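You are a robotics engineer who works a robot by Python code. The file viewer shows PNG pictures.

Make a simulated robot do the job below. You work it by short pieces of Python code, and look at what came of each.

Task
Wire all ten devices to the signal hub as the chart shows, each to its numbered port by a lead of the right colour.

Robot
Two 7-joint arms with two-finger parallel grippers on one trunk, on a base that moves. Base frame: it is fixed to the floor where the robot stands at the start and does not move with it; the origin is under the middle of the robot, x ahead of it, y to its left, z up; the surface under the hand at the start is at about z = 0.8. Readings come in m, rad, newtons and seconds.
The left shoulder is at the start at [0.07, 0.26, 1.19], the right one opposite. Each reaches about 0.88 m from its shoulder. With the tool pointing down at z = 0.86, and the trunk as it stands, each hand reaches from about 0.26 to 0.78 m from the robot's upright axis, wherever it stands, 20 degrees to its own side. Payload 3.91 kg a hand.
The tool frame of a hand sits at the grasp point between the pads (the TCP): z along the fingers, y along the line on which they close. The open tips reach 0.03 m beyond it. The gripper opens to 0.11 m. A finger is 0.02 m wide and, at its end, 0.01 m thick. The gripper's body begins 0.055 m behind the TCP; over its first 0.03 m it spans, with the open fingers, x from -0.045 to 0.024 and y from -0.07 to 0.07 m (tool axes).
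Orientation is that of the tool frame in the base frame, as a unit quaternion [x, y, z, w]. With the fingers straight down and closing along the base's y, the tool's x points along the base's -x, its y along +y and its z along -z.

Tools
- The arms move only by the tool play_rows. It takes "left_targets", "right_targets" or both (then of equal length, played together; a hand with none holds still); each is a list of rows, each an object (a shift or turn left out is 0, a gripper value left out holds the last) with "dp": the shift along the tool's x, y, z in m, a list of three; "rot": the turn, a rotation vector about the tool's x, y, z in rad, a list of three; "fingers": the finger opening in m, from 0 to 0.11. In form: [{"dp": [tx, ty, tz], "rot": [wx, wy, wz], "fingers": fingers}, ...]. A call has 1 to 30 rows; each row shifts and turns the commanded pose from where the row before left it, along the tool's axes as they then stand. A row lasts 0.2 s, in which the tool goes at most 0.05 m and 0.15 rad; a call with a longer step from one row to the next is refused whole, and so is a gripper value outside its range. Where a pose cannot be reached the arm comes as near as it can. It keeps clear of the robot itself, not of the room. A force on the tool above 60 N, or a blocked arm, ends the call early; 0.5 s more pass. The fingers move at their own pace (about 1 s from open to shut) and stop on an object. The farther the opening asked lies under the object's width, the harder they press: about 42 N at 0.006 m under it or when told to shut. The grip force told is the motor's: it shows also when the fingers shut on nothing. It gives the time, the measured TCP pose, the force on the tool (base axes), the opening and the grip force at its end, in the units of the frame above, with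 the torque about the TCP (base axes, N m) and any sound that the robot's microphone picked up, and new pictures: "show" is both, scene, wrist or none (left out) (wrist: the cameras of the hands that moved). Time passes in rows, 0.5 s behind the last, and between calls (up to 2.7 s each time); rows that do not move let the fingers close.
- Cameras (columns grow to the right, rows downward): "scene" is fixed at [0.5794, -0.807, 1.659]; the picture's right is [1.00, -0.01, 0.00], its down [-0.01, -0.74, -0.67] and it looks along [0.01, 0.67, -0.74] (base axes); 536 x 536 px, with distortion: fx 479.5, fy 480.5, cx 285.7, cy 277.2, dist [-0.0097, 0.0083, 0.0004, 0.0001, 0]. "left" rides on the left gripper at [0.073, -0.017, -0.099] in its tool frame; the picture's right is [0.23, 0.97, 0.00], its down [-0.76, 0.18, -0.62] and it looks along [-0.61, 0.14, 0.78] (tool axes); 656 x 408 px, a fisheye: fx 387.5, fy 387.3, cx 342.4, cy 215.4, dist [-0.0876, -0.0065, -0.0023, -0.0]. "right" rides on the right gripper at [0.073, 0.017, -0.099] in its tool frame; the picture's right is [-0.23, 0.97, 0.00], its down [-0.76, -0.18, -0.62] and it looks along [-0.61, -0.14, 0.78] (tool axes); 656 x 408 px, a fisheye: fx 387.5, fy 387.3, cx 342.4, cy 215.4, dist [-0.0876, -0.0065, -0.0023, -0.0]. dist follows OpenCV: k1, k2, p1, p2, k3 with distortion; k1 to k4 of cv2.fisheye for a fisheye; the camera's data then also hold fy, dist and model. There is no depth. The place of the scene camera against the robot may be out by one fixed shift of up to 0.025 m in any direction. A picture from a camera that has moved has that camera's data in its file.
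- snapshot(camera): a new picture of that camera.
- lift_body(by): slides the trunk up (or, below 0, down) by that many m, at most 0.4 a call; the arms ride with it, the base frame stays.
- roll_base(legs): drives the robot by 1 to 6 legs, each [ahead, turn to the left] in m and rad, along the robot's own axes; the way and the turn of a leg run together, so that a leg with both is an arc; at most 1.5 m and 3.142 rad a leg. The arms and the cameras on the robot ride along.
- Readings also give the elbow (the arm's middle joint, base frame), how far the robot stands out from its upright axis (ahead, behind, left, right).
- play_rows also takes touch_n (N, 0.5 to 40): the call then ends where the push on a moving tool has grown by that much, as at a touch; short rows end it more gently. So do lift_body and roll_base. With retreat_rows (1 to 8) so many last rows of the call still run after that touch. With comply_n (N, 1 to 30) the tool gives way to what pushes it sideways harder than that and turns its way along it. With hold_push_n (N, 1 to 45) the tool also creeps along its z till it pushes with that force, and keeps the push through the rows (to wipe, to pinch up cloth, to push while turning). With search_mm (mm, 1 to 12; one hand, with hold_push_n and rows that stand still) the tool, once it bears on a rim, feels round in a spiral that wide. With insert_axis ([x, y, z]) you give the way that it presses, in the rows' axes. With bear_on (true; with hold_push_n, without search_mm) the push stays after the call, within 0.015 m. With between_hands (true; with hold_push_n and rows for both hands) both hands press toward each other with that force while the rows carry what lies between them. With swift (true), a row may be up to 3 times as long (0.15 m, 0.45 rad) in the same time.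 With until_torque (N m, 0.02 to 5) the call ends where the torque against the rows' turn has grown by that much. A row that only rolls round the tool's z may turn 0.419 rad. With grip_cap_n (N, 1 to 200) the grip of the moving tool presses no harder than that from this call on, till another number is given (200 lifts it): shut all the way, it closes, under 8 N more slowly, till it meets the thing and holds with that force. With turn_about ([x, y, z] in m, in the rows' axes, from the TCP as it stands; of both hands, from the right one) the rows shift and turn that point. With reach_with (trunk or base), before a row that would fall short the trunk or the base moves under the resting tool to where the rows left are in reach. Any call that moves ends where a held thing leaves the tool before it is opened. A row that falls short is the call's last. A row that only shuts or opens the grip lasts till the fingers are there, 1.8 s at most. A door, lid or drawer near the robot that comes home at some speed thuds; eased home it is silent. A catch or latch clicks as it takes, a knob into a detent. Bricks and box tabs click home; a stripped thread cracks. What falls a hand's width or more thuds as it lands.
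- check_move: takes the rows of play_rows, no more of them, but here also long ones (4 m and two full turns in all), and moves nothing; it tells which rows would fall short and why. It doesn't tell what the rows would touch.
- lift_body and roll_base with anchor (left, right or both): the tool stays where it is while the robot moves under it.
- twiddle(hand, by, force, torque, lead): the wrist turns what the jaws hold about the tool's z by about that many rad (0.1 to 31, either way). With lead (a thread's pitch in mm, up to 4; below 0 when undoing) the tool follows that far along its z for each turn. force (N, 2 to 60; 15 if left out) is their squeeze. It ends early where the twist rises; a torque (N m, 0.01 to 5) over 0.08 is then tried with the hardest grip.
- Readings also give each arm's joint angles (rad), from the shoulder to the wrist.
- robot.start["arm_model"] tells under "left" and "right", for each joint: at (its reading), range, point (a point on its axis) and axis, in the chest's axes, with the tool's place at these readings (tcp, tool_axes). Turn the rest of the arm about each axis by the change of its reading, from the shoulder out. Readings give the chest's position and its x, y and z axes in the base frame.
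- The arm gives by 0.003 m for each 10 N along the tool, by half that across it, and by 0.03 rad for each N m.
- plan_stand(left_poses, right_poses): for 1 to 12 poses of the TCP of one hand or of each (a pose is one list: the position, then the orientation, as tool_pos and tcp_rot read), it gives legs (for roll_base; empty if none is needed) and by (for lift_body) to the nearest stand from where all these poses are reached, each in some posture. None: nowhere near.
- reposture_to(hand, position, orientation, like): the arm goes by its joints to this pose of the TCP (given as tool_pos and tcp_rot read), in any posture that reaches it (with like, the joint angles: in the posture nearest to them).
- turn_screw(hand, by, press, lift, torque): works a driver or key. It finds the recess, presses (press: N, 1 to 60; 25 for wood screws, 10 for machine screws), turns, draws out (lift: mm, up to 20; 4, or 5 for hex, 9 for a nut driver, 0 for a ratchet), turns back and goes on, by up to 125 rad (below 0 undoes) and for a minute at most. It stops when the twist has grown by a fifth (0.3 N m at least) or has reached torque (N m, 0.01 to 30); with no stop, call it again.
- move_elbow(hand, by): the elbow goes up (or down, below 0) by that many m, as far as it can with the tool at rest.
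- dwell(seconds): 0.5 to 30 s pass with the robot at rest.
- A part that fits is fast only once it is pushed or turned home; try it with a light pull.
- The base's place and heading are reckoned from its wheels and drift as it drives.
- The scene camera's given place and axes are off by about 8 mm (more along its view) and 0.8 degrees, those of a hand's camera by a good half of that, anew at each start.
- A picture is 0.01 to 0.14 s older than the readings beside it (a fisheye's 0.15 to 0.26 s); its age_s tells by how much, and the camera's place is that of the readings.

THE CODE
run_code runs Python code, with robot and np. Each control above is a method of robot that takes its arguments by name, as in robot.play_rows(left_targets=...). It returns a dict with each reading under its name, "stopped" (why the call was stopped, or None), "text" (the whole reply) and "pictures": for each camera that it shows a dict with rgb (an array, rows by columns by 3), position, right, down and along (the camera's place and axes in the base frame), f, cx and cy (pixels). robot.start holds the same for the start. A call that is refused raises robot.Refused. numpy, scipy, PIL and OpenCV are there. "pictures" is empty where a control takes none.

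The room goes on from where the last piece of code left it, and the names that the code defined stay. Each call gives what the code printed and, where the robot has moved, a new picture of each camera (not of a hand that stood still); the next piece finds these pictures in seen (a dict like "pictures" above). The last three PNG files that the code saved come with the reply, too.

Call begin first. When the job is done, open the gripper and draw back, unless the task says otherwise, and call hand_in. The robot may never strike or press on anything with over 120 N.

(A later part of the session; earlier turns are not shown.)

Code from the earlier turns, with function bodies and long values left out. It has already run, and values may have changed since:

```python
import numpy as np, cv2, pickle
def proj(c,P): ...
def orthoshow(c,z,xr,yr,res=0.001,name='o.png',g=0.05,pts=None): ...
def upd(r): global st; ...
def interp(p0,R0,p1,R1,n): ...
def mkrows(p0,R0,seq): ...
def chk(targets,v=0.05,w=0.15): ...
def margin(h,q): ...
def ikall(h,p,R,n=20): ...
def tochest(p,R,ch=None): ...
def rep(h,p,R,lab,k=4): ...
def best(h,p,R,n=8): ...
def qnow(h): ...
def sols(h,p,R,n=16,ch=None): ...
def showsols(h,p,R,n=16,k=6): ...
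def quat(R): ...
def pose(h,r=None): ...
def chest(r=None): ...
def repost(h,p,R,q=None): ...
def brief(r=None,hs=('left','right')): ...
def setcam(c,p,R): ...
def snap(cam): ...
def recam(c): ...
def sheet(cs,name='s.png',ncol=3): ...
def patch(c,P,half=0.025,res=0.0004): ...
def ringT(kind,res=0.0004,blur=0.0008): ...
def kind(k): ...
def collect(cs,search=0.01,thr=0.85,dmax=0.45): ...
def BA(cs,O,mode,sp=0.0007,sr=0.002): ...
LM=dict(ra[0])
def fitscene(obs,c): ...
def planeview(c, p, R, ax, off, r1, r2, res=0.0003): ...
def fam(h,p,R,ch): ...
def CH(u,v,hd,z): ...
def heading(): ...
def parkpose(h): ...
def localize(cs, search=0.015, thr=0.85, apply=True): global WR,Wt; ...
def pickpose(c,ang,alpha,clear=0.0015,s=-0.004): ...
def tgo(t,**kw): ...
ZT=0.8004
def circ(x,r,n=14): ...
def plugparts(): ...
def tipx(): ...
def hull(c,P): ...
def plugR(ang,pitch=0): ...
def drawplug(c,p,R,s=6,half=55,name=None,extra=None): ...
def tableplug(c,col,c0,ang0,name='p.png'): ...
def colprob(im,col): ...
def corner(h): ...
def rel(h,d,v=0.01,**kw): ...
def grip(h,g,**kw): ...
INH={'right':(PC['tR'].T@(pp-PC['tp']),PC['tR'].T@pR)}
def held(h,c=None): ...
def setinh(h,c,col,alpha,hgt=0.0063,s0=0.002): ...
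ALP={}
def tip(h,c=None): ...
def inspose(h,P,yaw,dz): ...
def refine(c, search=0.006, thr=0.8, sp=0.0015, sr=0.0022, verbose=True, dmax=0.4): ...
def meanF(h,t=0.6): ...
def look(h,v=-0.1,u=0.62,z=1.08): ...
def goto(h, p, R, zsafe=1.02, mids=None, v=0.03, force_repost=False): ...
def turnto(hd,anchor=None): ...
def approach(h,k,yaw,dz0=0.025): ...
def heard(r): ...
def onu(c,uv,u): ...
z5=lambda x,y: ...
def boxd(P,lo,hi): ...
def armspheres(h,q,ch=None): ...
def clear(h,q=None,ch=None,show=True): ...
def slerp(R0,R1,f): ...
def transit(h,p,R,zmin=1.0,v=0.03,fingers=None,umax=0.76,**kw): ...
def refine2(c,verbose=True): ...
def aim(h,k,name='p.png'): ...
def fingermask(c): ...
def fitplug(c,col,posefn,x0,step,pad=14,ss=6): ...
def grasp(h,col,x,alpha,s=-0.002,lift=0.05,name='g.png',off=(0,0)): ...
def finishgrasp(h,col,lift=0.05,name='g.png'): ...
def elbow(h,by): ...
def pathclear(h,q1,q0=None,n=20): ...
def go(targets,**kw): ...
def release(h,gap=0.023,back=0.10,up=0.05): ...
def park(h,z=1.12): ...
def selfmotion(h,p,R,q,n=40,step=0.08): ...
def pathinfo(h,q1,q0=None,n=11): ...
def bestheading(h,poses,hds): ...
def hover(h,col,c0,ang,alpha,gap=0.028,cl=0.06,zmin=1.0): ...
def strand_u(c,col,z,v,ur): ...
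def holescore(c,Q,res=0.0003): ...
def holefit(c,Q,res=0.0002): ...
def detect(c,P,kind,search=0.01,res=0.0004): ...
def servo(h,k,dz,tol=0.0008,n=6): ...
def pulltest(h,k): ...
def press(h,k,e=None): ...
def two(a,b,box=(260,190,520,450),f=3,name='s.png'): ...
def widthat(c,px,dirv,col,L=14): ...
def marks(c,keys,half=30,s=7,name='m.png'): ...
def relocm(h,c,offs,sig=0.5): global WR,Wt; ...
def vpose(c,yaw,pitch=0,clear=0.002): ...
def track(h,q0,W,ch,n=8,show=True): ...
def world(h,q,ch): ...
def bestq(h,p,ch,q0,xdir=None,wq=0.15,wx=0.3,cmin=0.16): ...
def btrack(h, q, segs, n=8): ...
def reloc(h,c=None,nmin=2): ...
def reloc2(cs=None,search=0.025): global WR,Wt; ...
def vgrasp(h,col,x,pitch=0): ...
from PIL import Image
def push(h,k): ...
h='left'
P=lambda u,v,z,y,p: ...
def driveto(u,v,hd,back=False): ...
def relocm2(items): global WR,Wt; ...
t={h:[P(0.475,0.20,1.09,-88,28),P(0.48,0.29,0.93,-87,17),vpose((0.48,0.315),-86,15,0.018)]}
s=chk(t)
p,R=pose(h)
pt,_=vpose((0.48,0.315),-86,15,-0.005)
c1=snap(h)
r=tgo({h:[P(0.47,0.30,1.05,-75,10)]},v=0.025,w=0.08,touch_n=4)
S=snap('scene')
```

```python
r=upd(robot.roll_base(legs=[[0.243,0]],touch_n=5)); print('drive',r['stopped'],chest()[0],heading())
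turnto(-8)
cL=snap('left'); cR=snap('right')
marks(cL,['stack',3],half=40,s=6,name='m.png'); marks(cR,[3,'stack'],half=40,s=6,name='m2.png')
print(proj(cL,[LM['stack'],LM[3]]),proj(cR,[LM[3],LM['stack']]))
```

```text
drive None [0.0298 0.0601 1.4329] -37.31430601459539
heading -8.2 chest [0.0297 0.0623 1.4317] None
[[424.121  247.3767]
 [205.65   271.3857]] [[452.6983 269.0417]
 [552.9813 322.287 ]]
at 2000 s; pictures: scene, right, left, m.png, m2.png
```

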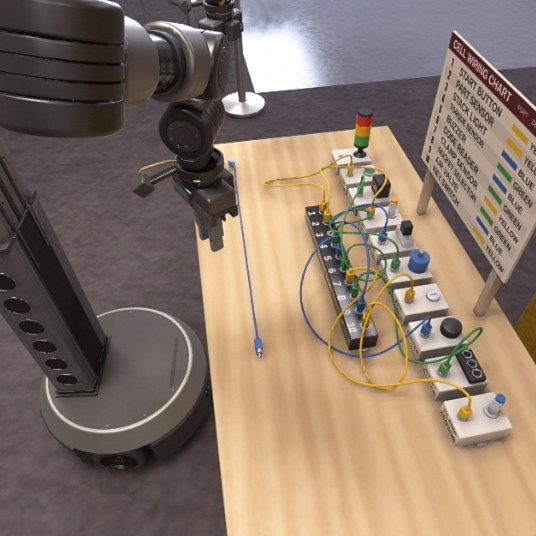

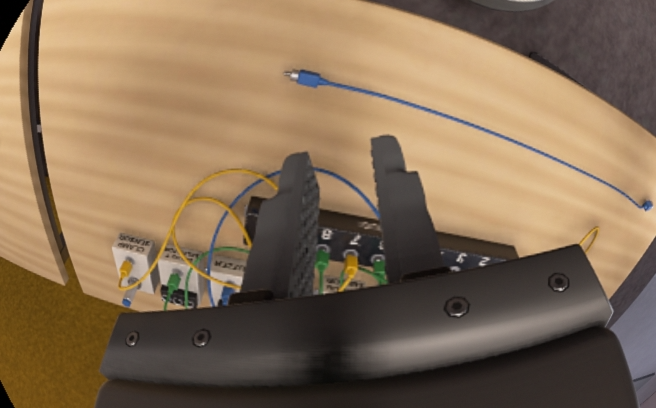

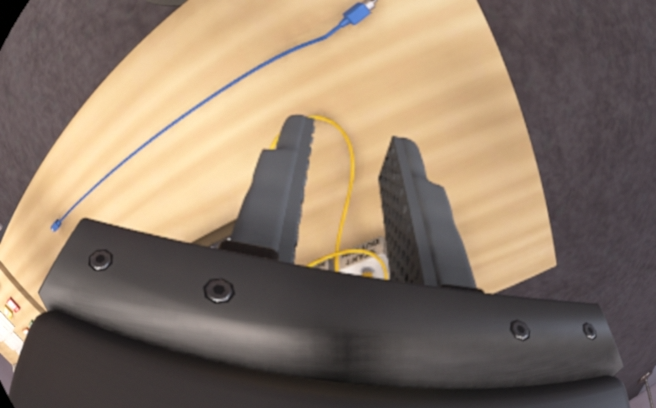

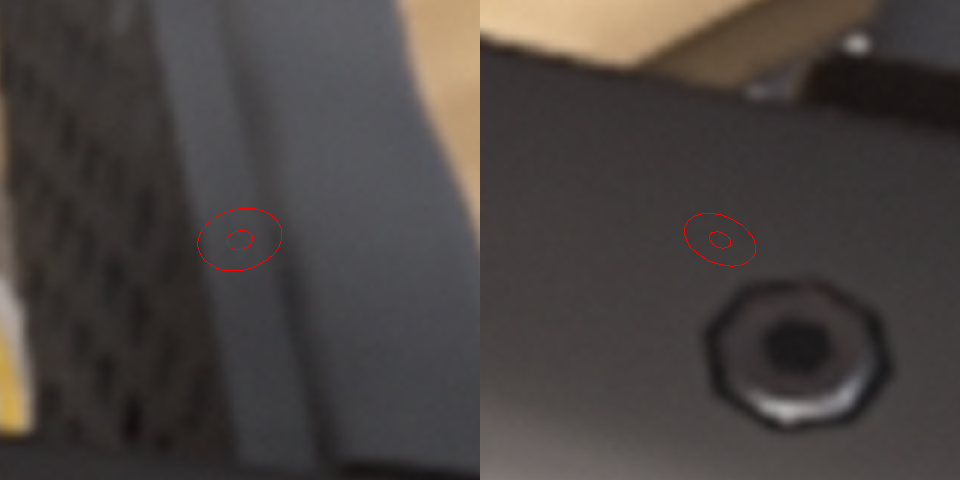

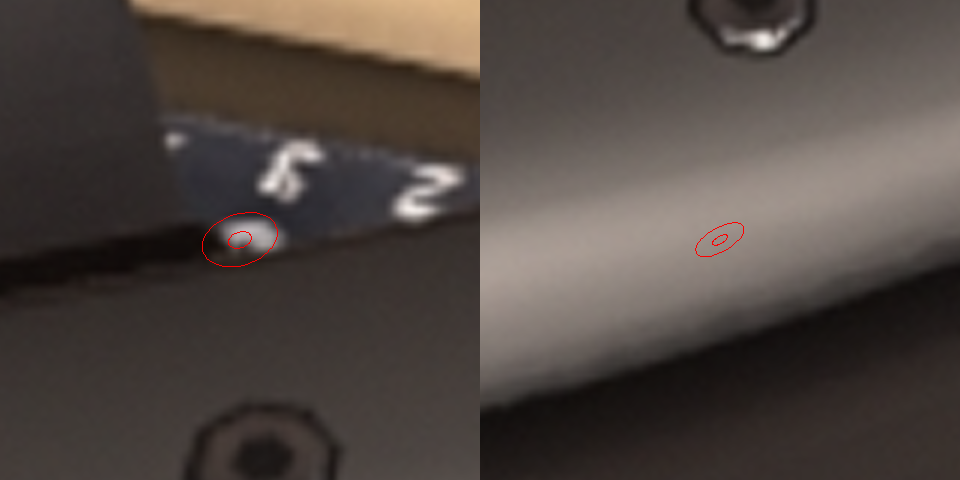

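```python
turnto(22); h='right'
cR=snap('right'); marks(cR,[3,'stack'],half=50,s=6,name='m2.png'); print(proj(cR,[LM[3],LM['stack']]))
```

```text
heading 21.0 chest [0.0292 0.0625 1.4317] None
[[258.392  142.6452]
 [375.4621 304.2602]]
at 2002 s; pictures: scene, right, left, m2.png
```

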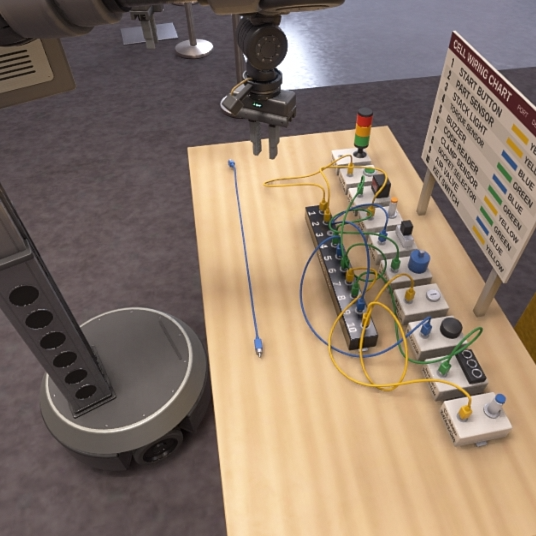

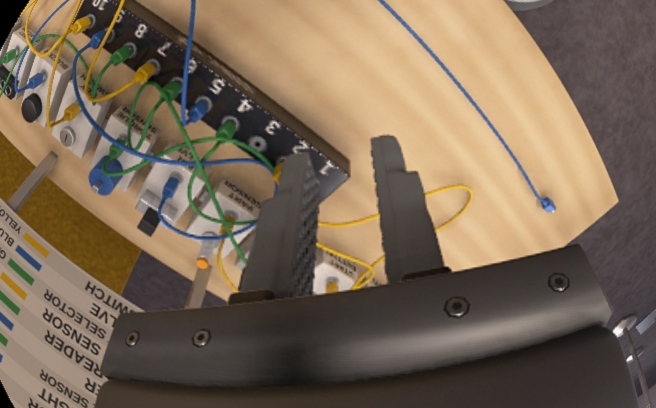

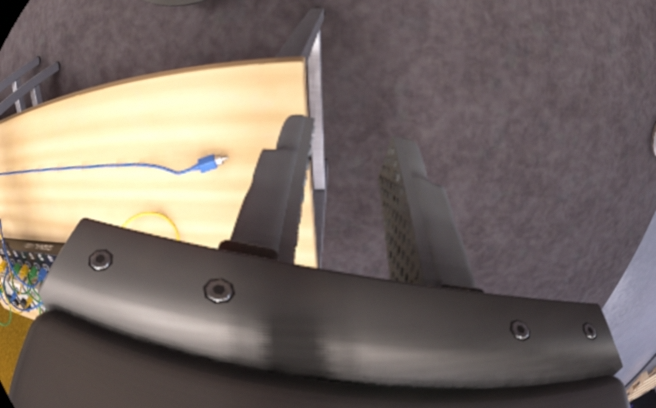

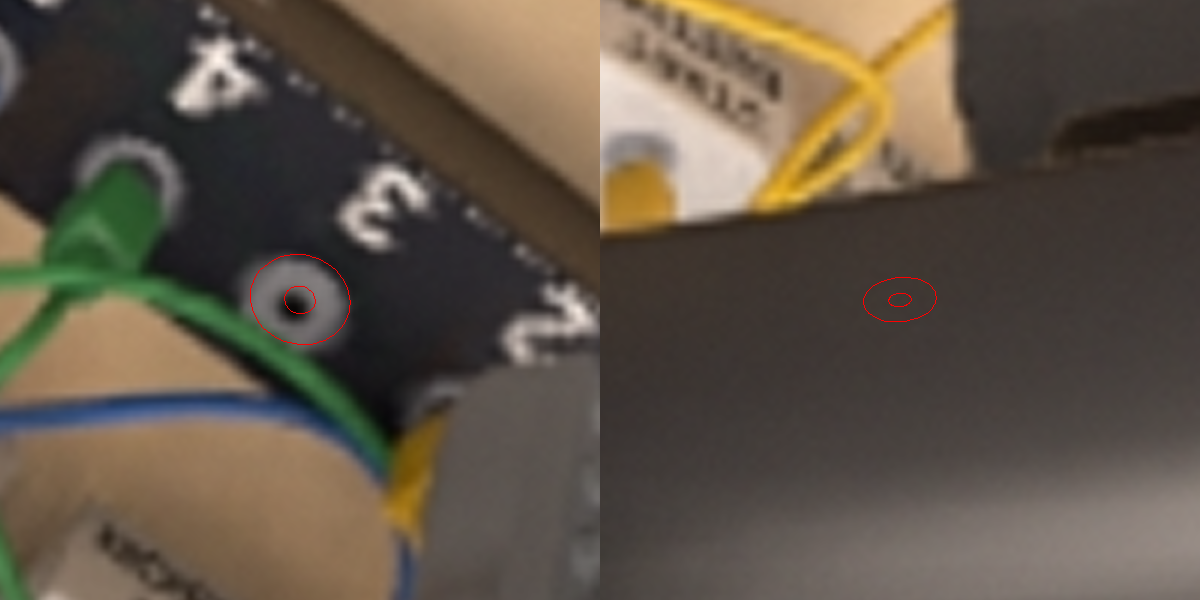

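```python
relocm(h,cR,{3:(-0.8,0.6)})
t={h:[P(0.72,-0.07,1.09,35,-10)]}; s=chk(t); print(s)
b=(*chest()[0][:2],heading(),chest()[0][2]); btrack(h,qnow(h),[(b,pose(h))]+[(b,x) for x in t[h]])
if 'every row' in s:
    r=tgo(t,v=0.02,w=0.08,touch_n=3); upd(robot.dwell(seconds=0.5)); c2=snap(h)
    marks(c2,[3],half=70,s=5,name='m2.png'); print(c2['position'] if 'position' in c2 else c2.keys())
```

```text
hand shift [-1.1  0.2  0. ] yaw 0.00 px 0.02 arm [-0.1  0.  -0.   0.   0.1  0. ]
every row is in reach
[ 0.0281  0.0627 20.9797  1.4317] [ 0.72 -0.07  1.09] m 0.27 e 0.000 [ 1.67  0.44 -2.27  1.05 -1.19  0.46  1.94] cl [0.12 0.14] elbow [ 0.57 -0.16  1.45]
right at [ 0.7215 -0.0714  1.0908] err 2.2 mm 0.1 deg F [-0.2, -0.5, -0.6] q [ 1.65  0.45 -2.22  1.02 -1.24  0.43  1.9 ]
[ 0.6623 -0.0916  1.208 ]
at 2012 s; pictures: scene, right, m2.png
```

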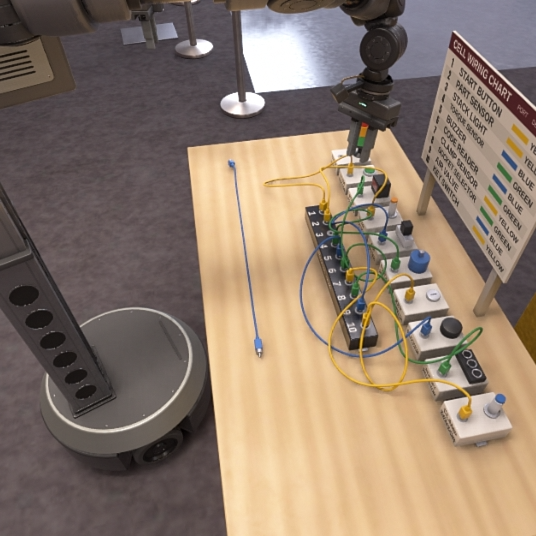

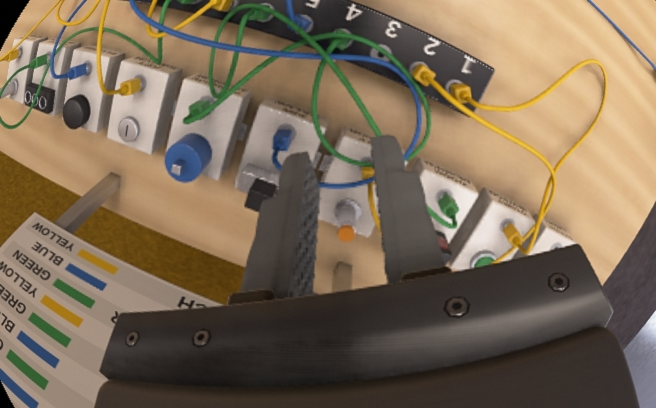

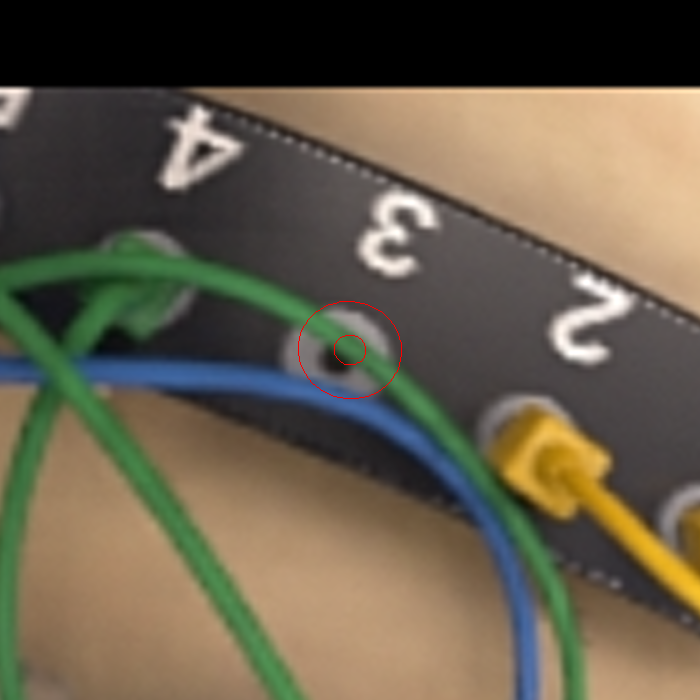

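```python
c2k=c2; cRk=cR
park(h); turnto(44)
x=hover(h,'b',(0.457,-0.317),-92,45,cl=0.05); print(x)
```

```text
park path clearance [0.1205 0.1388] zmin 1.09
right p [ 0.5275 -0.0679  1.125 ] F [-1.4  1.7  0. ] T [0.0, 0.01, 0.0] gap 0.0236 0.0 q [ 1.8   0.77 -2.09  2.19 -1.19 -0.06  2.32]
heading 44.2 chest [0.0266 0.0633 1.4302] None
margin 0.38 [ 0.6748  0.9216 -2.174   1.5446 -1.0826 -0.5474  1.7041]
  clearance arm [('table', 0.068), ('hub', 0.144), ('devs', 0.243)]
  clearance grip [('table', 0.039), ('hub', 0.119), ('devs', 0.249)]
right at [ 0.4567 -0.2963  0.8782] err 2.7 mm 0.2 deg F [-0.3, 0.8, -0.6] q [ 0.84  1.02 -2.27  1.81 -1.2  -0.58  1.86]
  clearance arm [('table', 0.117), ('hub', 0.174), ('chart', 0.26)]
  clearance grip [('table', 0.088), ('hub', 0.135), ('devs', 0.257)]
plug [  0.4562  -0.3219 -92.8204] cover 0.91
[  0.4562  -0.3219 -92.8204]
at 2026 s; pictures: scene, right, left, p.png
```

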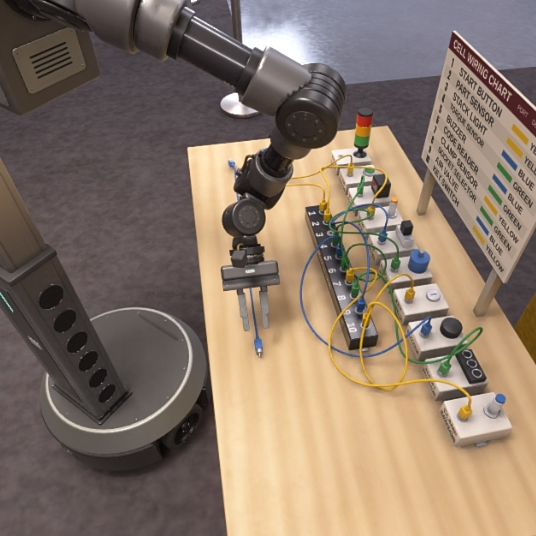

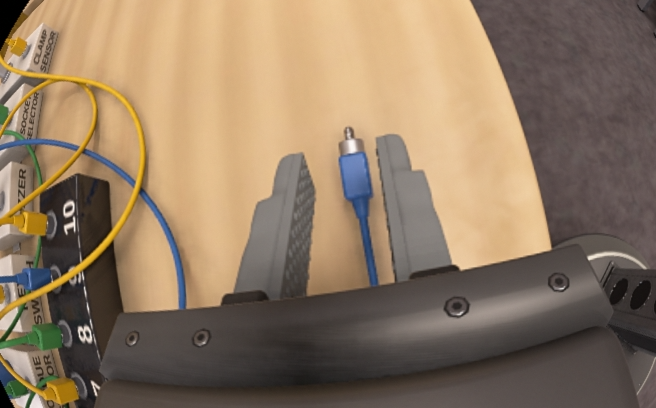

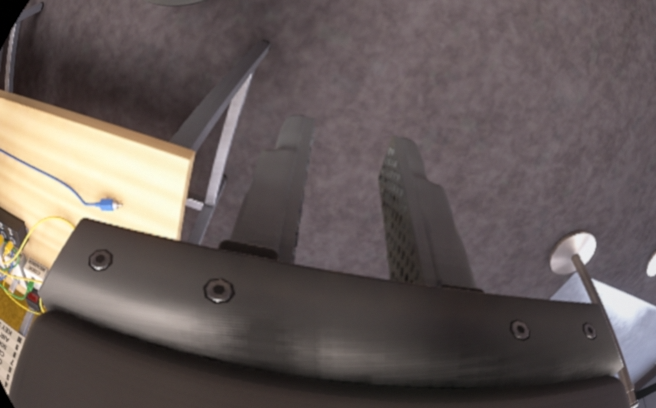

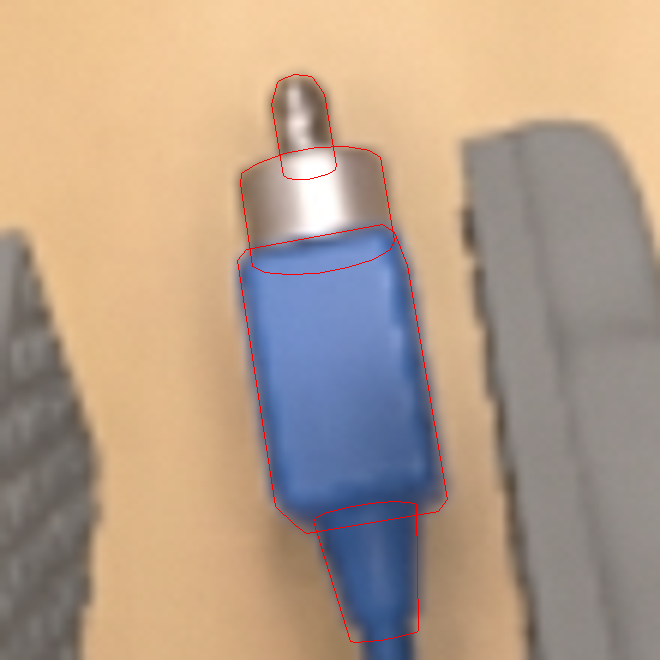

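```python
grasp(h,'b',x,45,lift=0.04); print(INH[h],ALP)
b=(*chest()[0][:2],heading(),chest()[0][2]); b2=(b[0],b[1],18,b[3])
F3=LM[3]+[-0.045,0,0]
w=[P(0.50,-0.25,0.94,82,-22),P(0.57,-0.16,1.02,65,5)]
print(chk({h:w}))
btrack(h,qnow(h),[(b,pose(h)),(b,w[0]),(b,w[1]),(b2,w[1]),(b2,P(0.60,-0.10,1.01,35,28)),(b2,inspose(h,F3,4,0.10)),(b2,inspose(h,F3,4,0.012)),(b2,inspose(h,LM[3],4,0.0))])
```

```text
plug [  0.4557  -0.3233 -92.1139] cover 0.92
plug [  0.4573  -0.3227 -91.3574] cover 0.91
touch True corner height -1.3 mm F [-0.5, 0.0, 0.6]
right p [ 0.4565 -0.3063  0.829 ] F [ 0.4 -0.2 -0.5] T [0.02, -0.02, -0.03] gap 0.0138 41.7 q [ 0.68  0.97 -2.16  1.61 -1.11 -0.59  1.71]
in hand: s=3.7 mm cover 0.90
right p [ 0.4561 -0.3062  0.8684] F [-0.1  0.3 -0.4] T [0.02, -0.01, -0.02] gap 0.0138 42.1 q [ 0.74  1.05 -2.15  1.77 -1.21 -0.63  1.78]
(array([-0.003 ,  0.    ,  0.0281]), array([[ 0.7101,  0.    ,  0.7041],
       [ 0.    , -1.    ,  0.    ],
       [ 0.7041,  0.    , -0.7101]])) {'right': 44.75889125497774, 'left': 44.771996903527395}
every row is in reach
[ 0.0271  0.0605 44.1513  1.4144] [ 0.5  -0.25  0.94] m 0.29 e 0.000 [ 1.01  1.45 -2.07  2.06 -1.03 -0.56  1.5 ] cl [0.12 0.09] elbow [ 0.56 -0.31  1.36]
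[ 0.0271  0.0605 44.1513  1.4144] [ 0.57 -0.16  1.02] m 0.35 e 0.000 [ 1.22  1.72 -1.87  2.16 -0.89 -0.29  1.52] cl [0.21 0.17] elbow [ 0.5  -0.37  1.41]
[ 0.0271  0.0605 18.      1.4144] [ 0.57 -0.16  1.02] m 0.37 e 0.000 [ 1.51  0.98 -1.99  1.91 -1.05 -0.19  1.62] cl [0.26 0.23] elbow [ 0.49 -0.38  1.39]
[ 0.0271  0.0605 18.      1.4144] [ 0.6  -0.1   1.01] m 0.47 e 0.000 [ 1.33  1.02 -1.91  1.99 -0.64 -0.58  1.98] cl [0.24 0.21] elbow [ 0.47 -0.39  1.35]
[ 0.0271  0.0605 18.      1.4144] [ 0.61 -0.06  0.99] m 0.50 e 0.000 [ 1.11  0.79 -1.82  1.97 -0.6  -1.25  2.47] cl [0.21 0.18] elbow [ 0.49 -0.32  1.28]
[ 0.0271  0.0605 18.      1.4144] [ 0.61 -0.06  0.9 ] m 0.43 e 0.000 [ 1.07  0.68 -2.13  1.73  0.01 -1.16  2.17] cl [0.13 0.09] elbow [ 0.49 -0.29  1.25]
[ 0.0271  0.0605 18.      1.4144] [ 0.66 -0.06  0.89] m 0.46 e 0.000 [ 1.04  0.66 -2.04  1.56 -0.06 -1.02  2.16] cl [0.1  0.08] elbow [ 0.49 -0.28  1.24]
at 2034 s; pictures: scene, right, g.png
```

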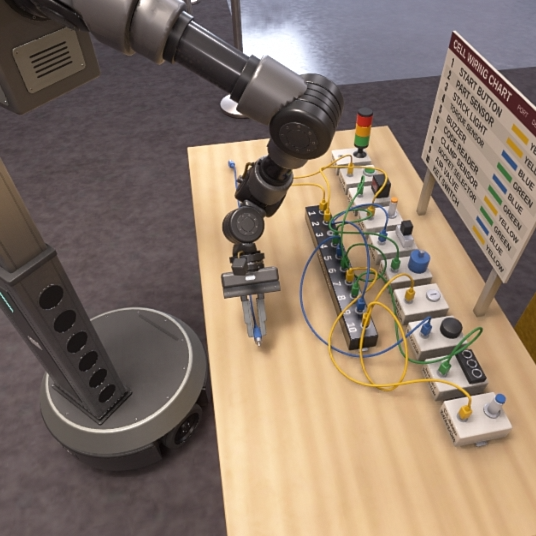

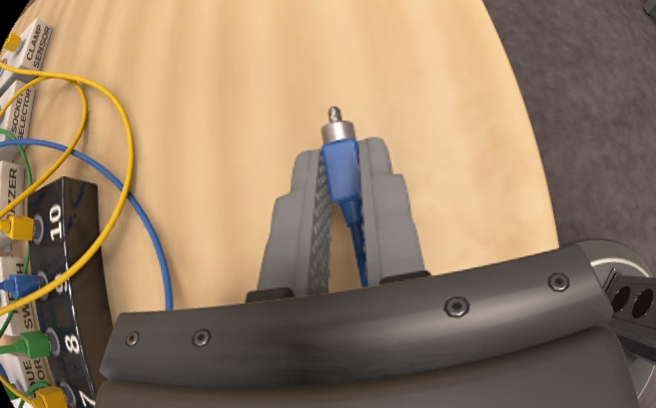

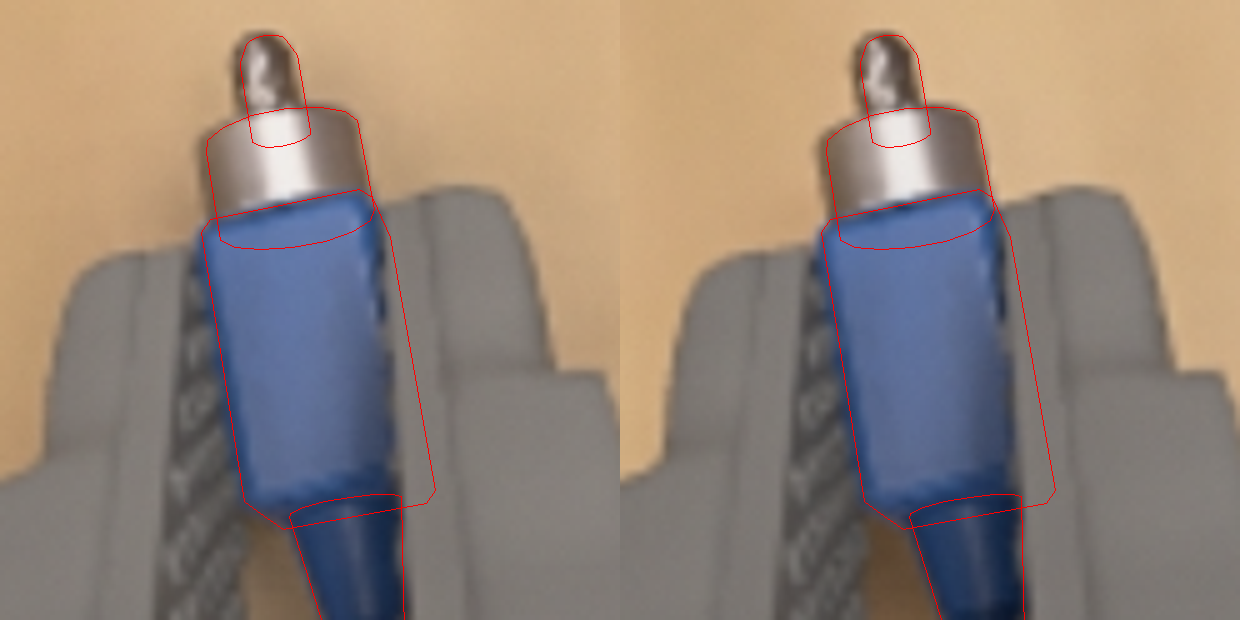

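```python
r=tgo({h:[P(0.51,-0.24,0.95,80,-18)]},v=0.02,w=0.08,touch_n=4); print(r['stopped'])
turnto(19,anchor=h); brief(hs=(h,))
t={h:[P(0.57,-0.16,1.02,62,5),P(0.60,-0.10,1.01,35,28),inspose(h,F3,4,0.10)]}
s=chk(t); print(s)
if 'every row' in s:
    r=tgo(t,v=0.018,w=0.08,touch_n=4); print(r['stopped']); upd(robot.dwell(seconds=0.5))
    c=snap(h); marks(c,[3],half=60,s=5,name='m.png'); print(proj(c,[LM[3]]))
```

```text
right at [ 0.5141 -0.2415  0.9491] err 4.5 mm 0.4 deg F [-0.5, -0.3, 0.3] q [ 0.96  1.51 -1.95  2.07 -1.   -0.51  1.46]
None
heading 18.4 chest [0.027  0.0608 1.4152] None
right p [ 0.5101 -0.2467  0.9491] F [ 0.3  0.  -1.4] T [-0.02, -0.01, 0.01] gap 0.0138 42.4 q [ 1.21  0.93 -1.86  1.83 -1.38 -0.4   1.48]
every row is in reach
right at [ 0.6133 -0.0575  0.9886] err 2.7 mm 0.3 deg F [0.2, 0.3, -0.9] q [ 0.99  0.83 -1.65  1.98 -0.6  -1.27  2.35]
None
[[316.2953  -1.1249]]
at 2054 s; pictures: scene, right, left, m.png
```

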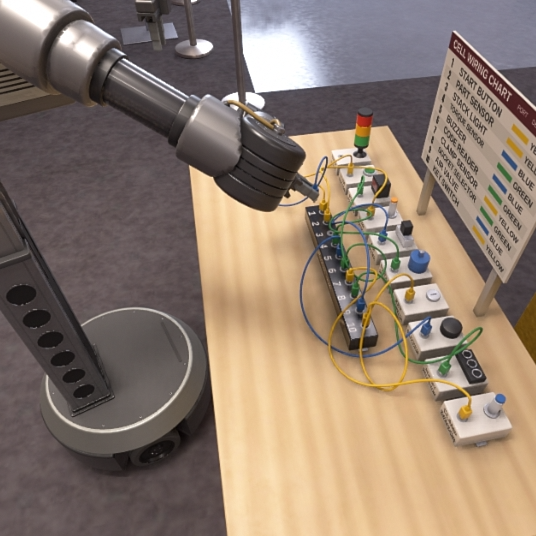

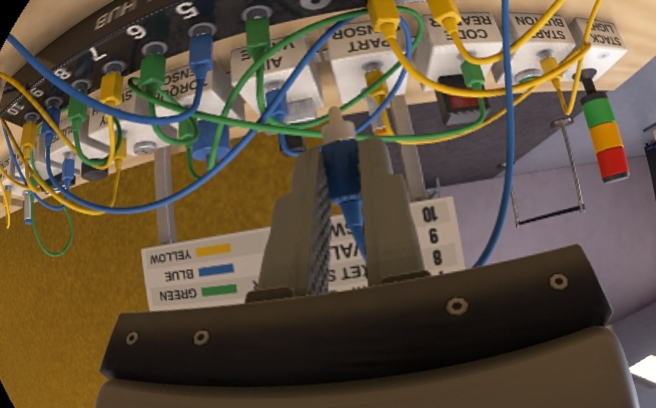

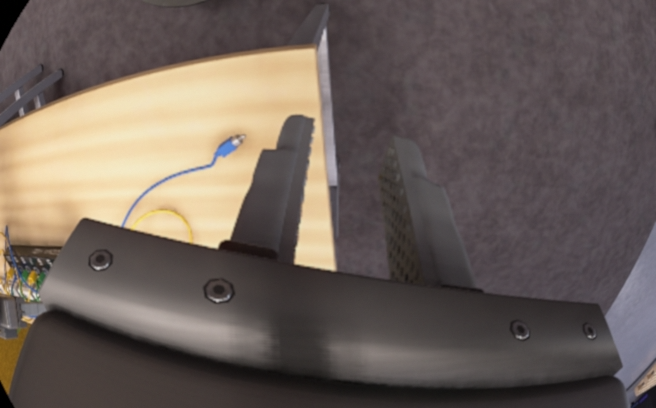

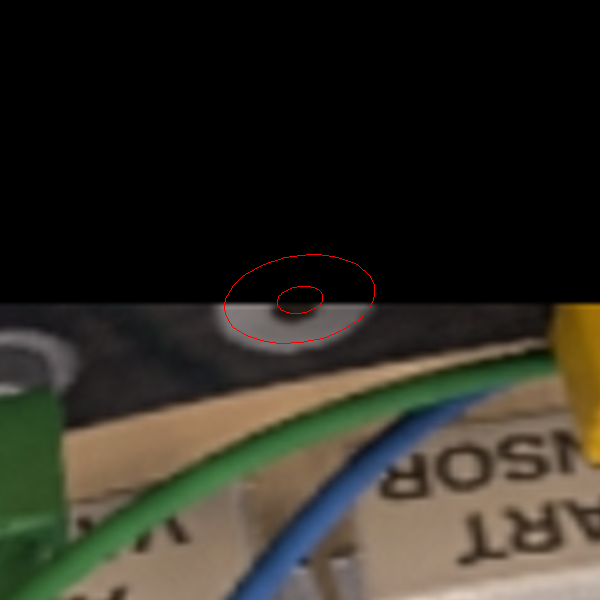

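```python
F3=LM[3]+[-0.04,0,0]
r=tgo({h:[inspose(h,F3,4,0.05)]},v=0.01,w=0.06,touch_n=3); upd(robot.dwell(seconds=0.5)); c=snap(h)
marks(c,[3],half=60,s=5,name='m.png'); print(proj(c,[LM[3]]))
e,c=aim(h,3,None)
r=tgo({h:[inspose(h,F3,4,0.02)]},v=0.008,w=0.06,touch_n=3); upd(robot.dwell(seconds=0.5)); c=snap(h)
marks(c,[3],half=60,s=5,name='m2.png'); e,c=aim(h,3,None)
```

```text
right at [ 0.6172 -0.0577  0.9385] err 1.9 mm 0.3 deg F [0.0, -0.1, -0.6] q [ 1.08  0.76 -2.02  1.84 -0.11 -1.19  2.17]
[[324.6266  54.7325]]
  socket-tip [ 43.1  -1.2 -51.2] rings [3, 'part'] corr [-2.5 -0.5  0. ] px 0.13 tilt 0.3
right at [ 0.6155 -0.0613  0.9084] err 2.6 mm 0.4 deg F [0.9, 0.3, 0.2] q [ 1.08  0.71 -2.12  1.75 -0.   -1.16  2.17]
  socket-tip [ 42.8   1.5 -20.1] rings [3] corr [-0.7  2.3 -1.1] px 0.03 tilt 0.2
at 2060 s; pictures: scene, right, m.png, m2.png
```

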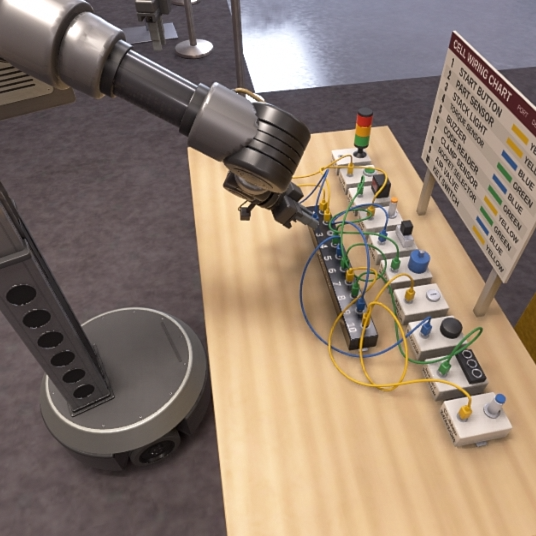

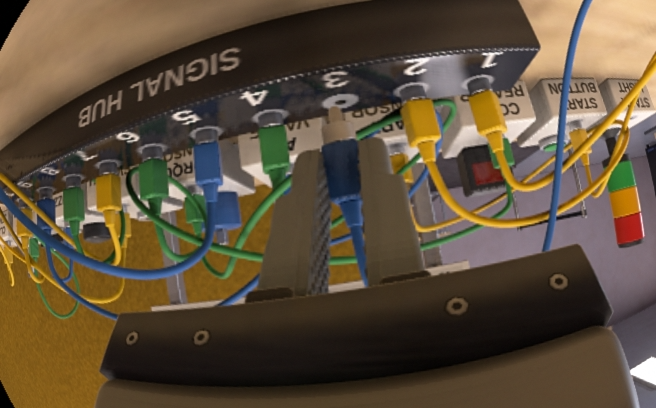

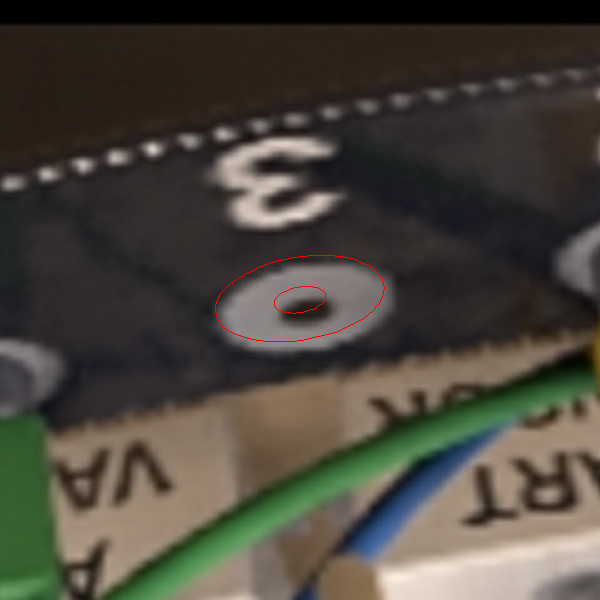

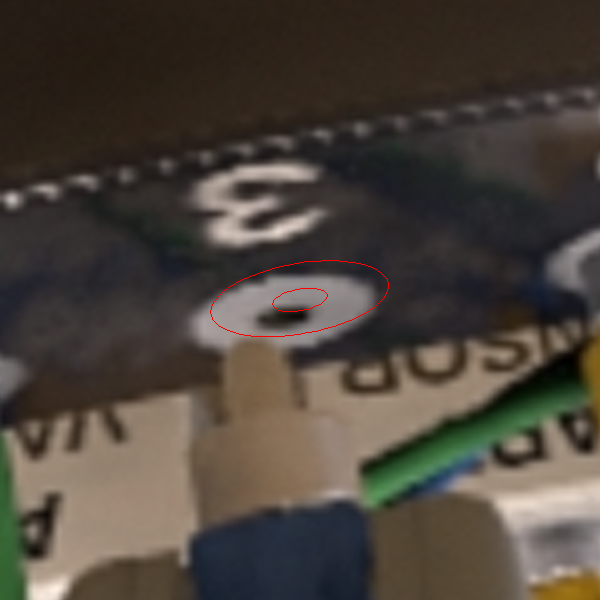

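```python
c=snap(h); relocm(h,c,{3:(-3.0,2.4)})
import copy
def offc(c,dxy): return c,np.array(dxy)
views=[(cRk,(0,0)),(c2k,(-2.6,1.8)),(c,(0,0))]
us=np.arange(0.66,0.72,0.0005); zs=np.arange(0.84,0.90,0.0005)
ims=[]
for vv in (-0.075,-0.058,-0.04):
    U,Z=np.meshgrid(us,zs[::-1]); X=np.c_[U.ravel(),np.full(U.size,vv),Z.ravel()]
    row=[]
    for cc,o in views:
        px=(proj(cc,X)+np.array(o)).astype(np.float32)
        row.append(cv2.remap(cc['rgb'],px[:,0].reshape(U.shape),px[:,1].reshape(U.shape),cv2.INTER_LINEAR))
    A=np.mean(row,axis=0).astype(np.uint8); A=cv2.resize(A,None,fx=4,fy=4,interpolation=cv2.INTER_CUBIC)
    for k in range(7):
        cv2.line(A,(k*80,0),(k*80,479),(255,0,255),1); cv2.line(A,(0,k*80),(479,k*80),(255,0,255),1)
    ims.append(A)
sheet(ims,'s.png',3)
```

```text
hand shift [-1.7  1.7  0. ] yaw 0.10 px 0.02 arm [-0.1  0.  -0.3  0.   0.1  0. ]
at 2060 s; pictures: s.png
```

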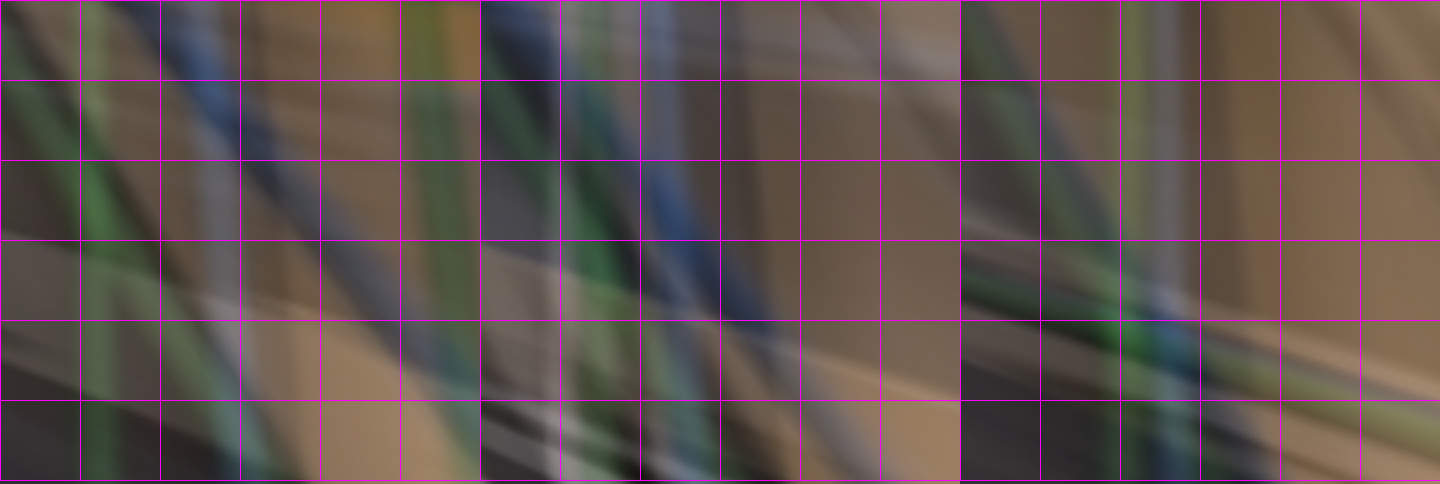

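```python
r=tgo({h:[inspose(h,LM[3]+[-0.03,0,0],4,0.008)]},v=0.005,w=0.06,touch_n=3); upd(robot.dwell(seconds=0.5))
e,c=aim(h,3,None); cA=c
r=rel(h,[e[0]-0.014,e[1],e[2]+0.006],v=0.004,touch_n=3); print(r['stopped']); upd(robot.dwell(seconds=0.5))
e,c=aim(h,3,None); cB=c
r=rel(h,[e[0],e[1],e[2]+0.006],v=0.003,touch_n=3); print(r['stopped']); upd(robot.dwell(seconds=0.5))
e,c=aim(h,3); brief(hs=(h,))
sheet([cv2.resize(k['rgb'][60:230,220:460],None,fx=3,fy=3,interpolation=cv2.INTER_CUBIC) for k in (cA,cB)],'s.png',2)
```

```text
right at [ 0.6258 -0.0601  0.8927] err 3.1 mm 0.5 deg F [0.2, 0.0, -0.8] q [ 1.06  0.69 -2.1   1.67 -0.01 -1.11  2.16]
no rings
NO RINGS
  socket-tip [32.3  0.9 -5.4] rings None corr [0. 0. 0.] px -1.00 tilt 0.4
None
  socket-tip [13.2  0.6 -7.3] rings [3] corr [-0.  -0.1 -0.1] px 0.00 tilt 0.3
None
  socket-tip [ 1.7 -2.  -5.8] rings [3] corr [-1.  -1.4 -1.3] px 0.00 tilt 0.3
right p [ 0.657  -0.0556  0.8946] F [-1.6  0.4 -1. ] T [-0.01, 0.04, 0.01] gap 0.0138 41.8 q [ 1.05  0.68 -2.03  1.58 -0.08 -1.02  2.16]
at 2065 s; pictures: scene, right, p.png, s.png
```

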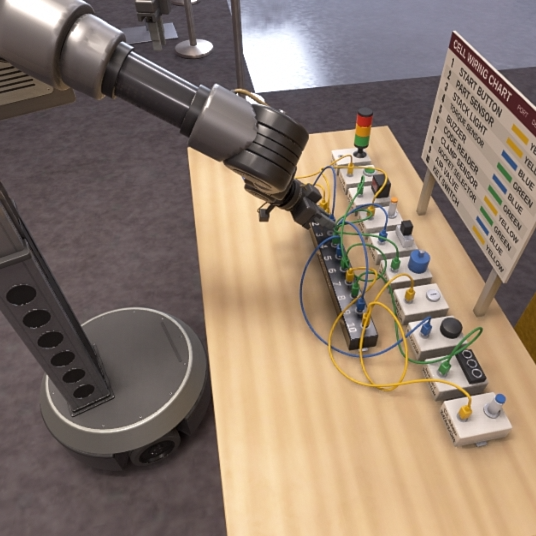

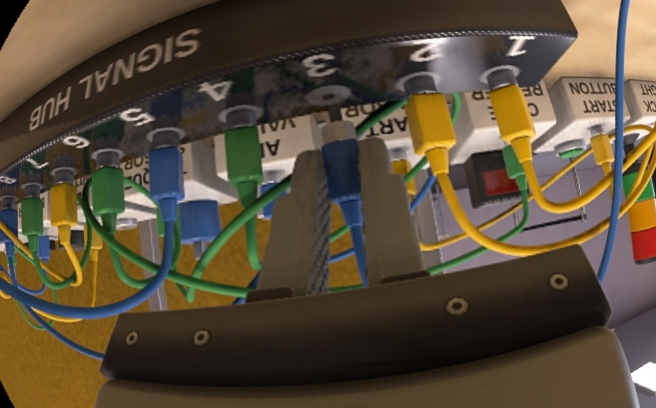

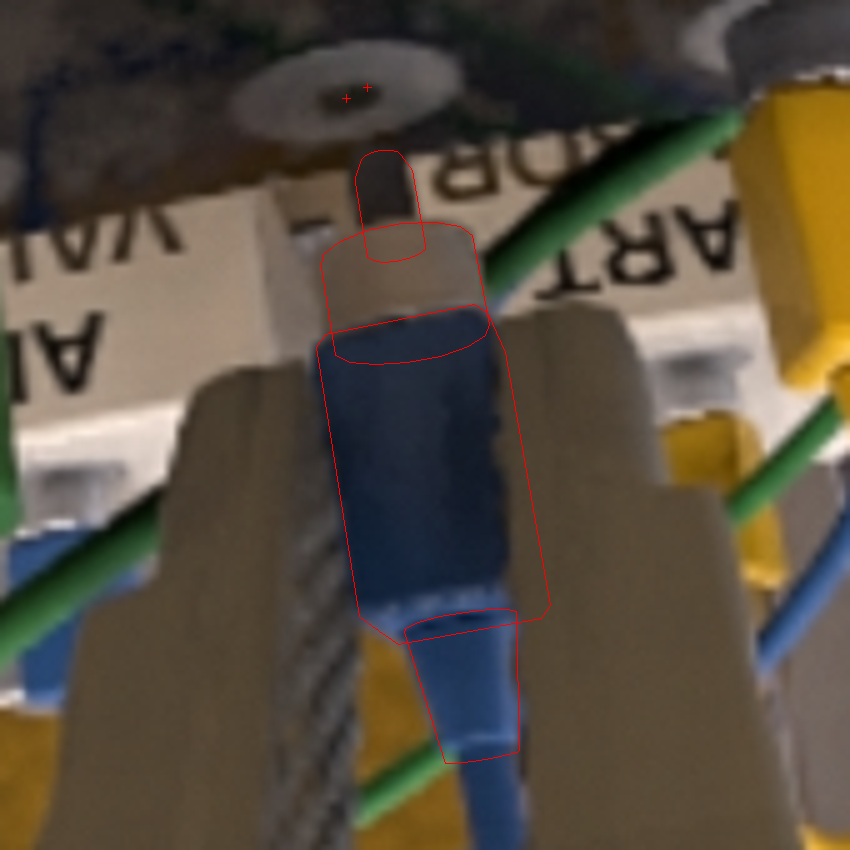

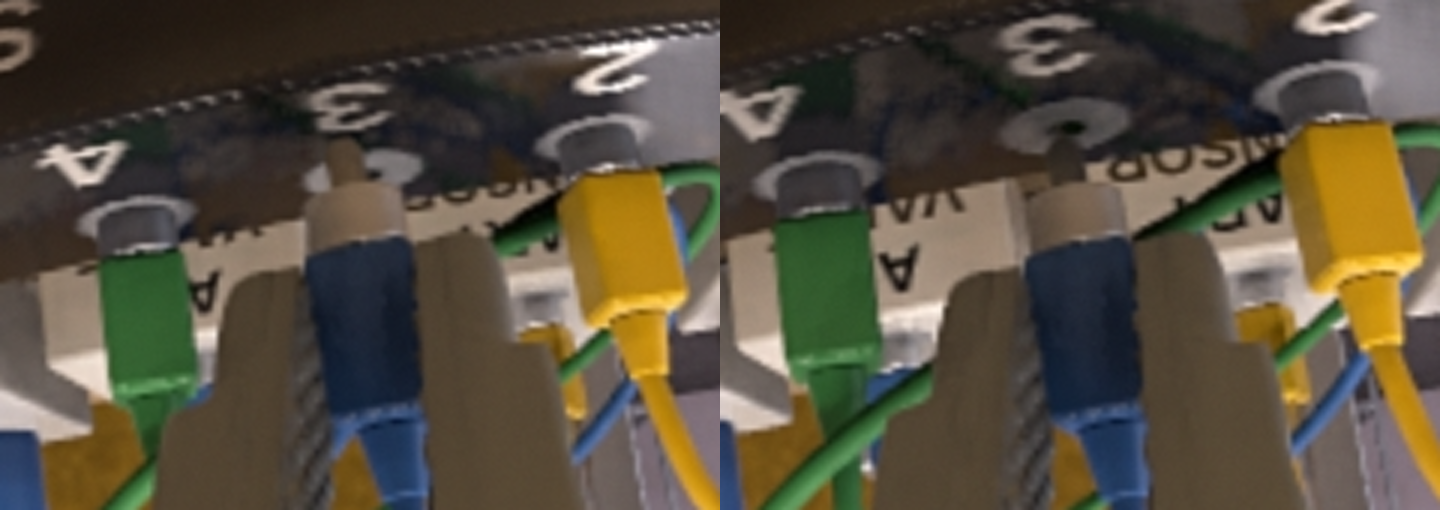

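```python
e,c=servo(h,3,0.005)
t_=tip(h,c); drawplug(c,*held(h,c),s=5,half=85,name='p.png',extra=proj(c,[LM[3],[t_[0],t_[1],LM[3][2]]])); brief(hs=(h,))
```

```text
socket-tip [ 1.6 -1.9 -5.8] rings [3] corr [-0.9 -1.4 -1.2] px 0.00 tilt 0.3
  socket-tip [-1.2 -0.3 -5. ] rings [3] corr [ 0.2 -0.5  0.3] px 0.01 tilt 0.3
  socket-tip [ 0.3 -0.  -5. ] rings [3] corr [-0.9 -0.1 -1.3] px 0.01 tilt 0.3
right p [ 0.6583 -0.0589  0.8938] F [0.1 0.6 0. ] T [-0.01, 0.05, -0.03] gap 0.0138 41.8 q [ 1.06  0.68 -2.05  1.58 -0.07 -1.02  2.17]
at 2068 s; pictures: scene, p.png
```

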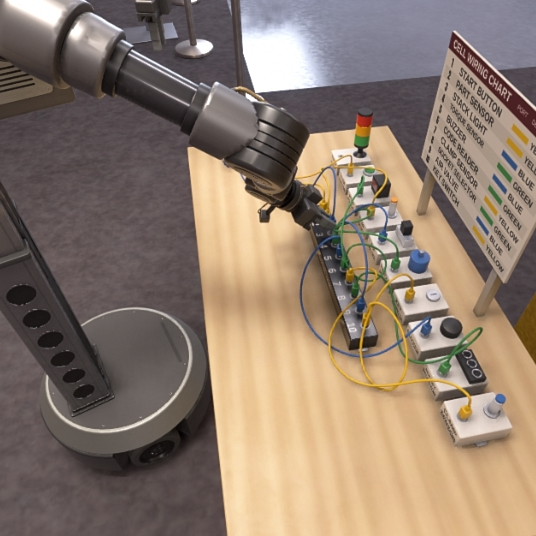

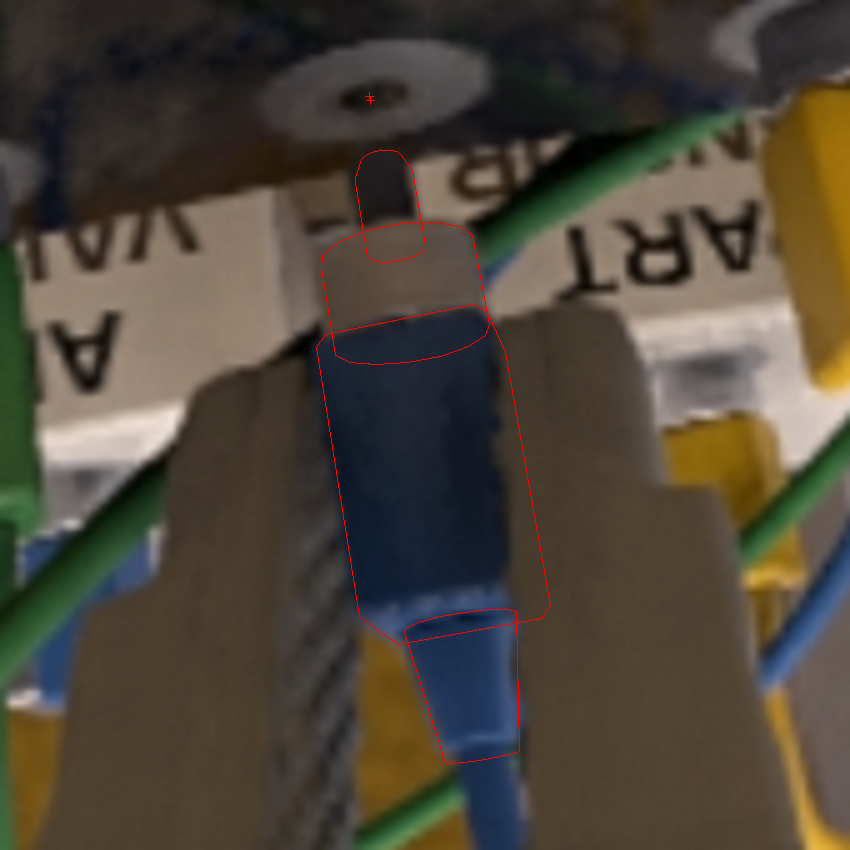

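```python
press(h,3,e)
```

```text
joint margin 0.51
no rings
NO RINGS
  socket-tip [-0.4 -0.5  1.9] rings None corr [0. 0. 0.] px -1.00 tilt 0.4
touch F [-2.5  1.3 -0.9] []
Traceback (most recent call last):
  File "code256", line 1, in <module>
    press(h,3,e)
    ~~~~~^^^^^^^
  File "code107", line 21, in press
    drawplug(c,*held(h,c),s=5,half=85,name='p.png'); raise RuntimeError('not in the hole')
                                                     ^^^^^^^^^^^^^^^^^^^^^^^^^^^^^^^^^^^^^
RuntimeError: not in the hole
at 2070 s; pictures: scene, right, p.png
```

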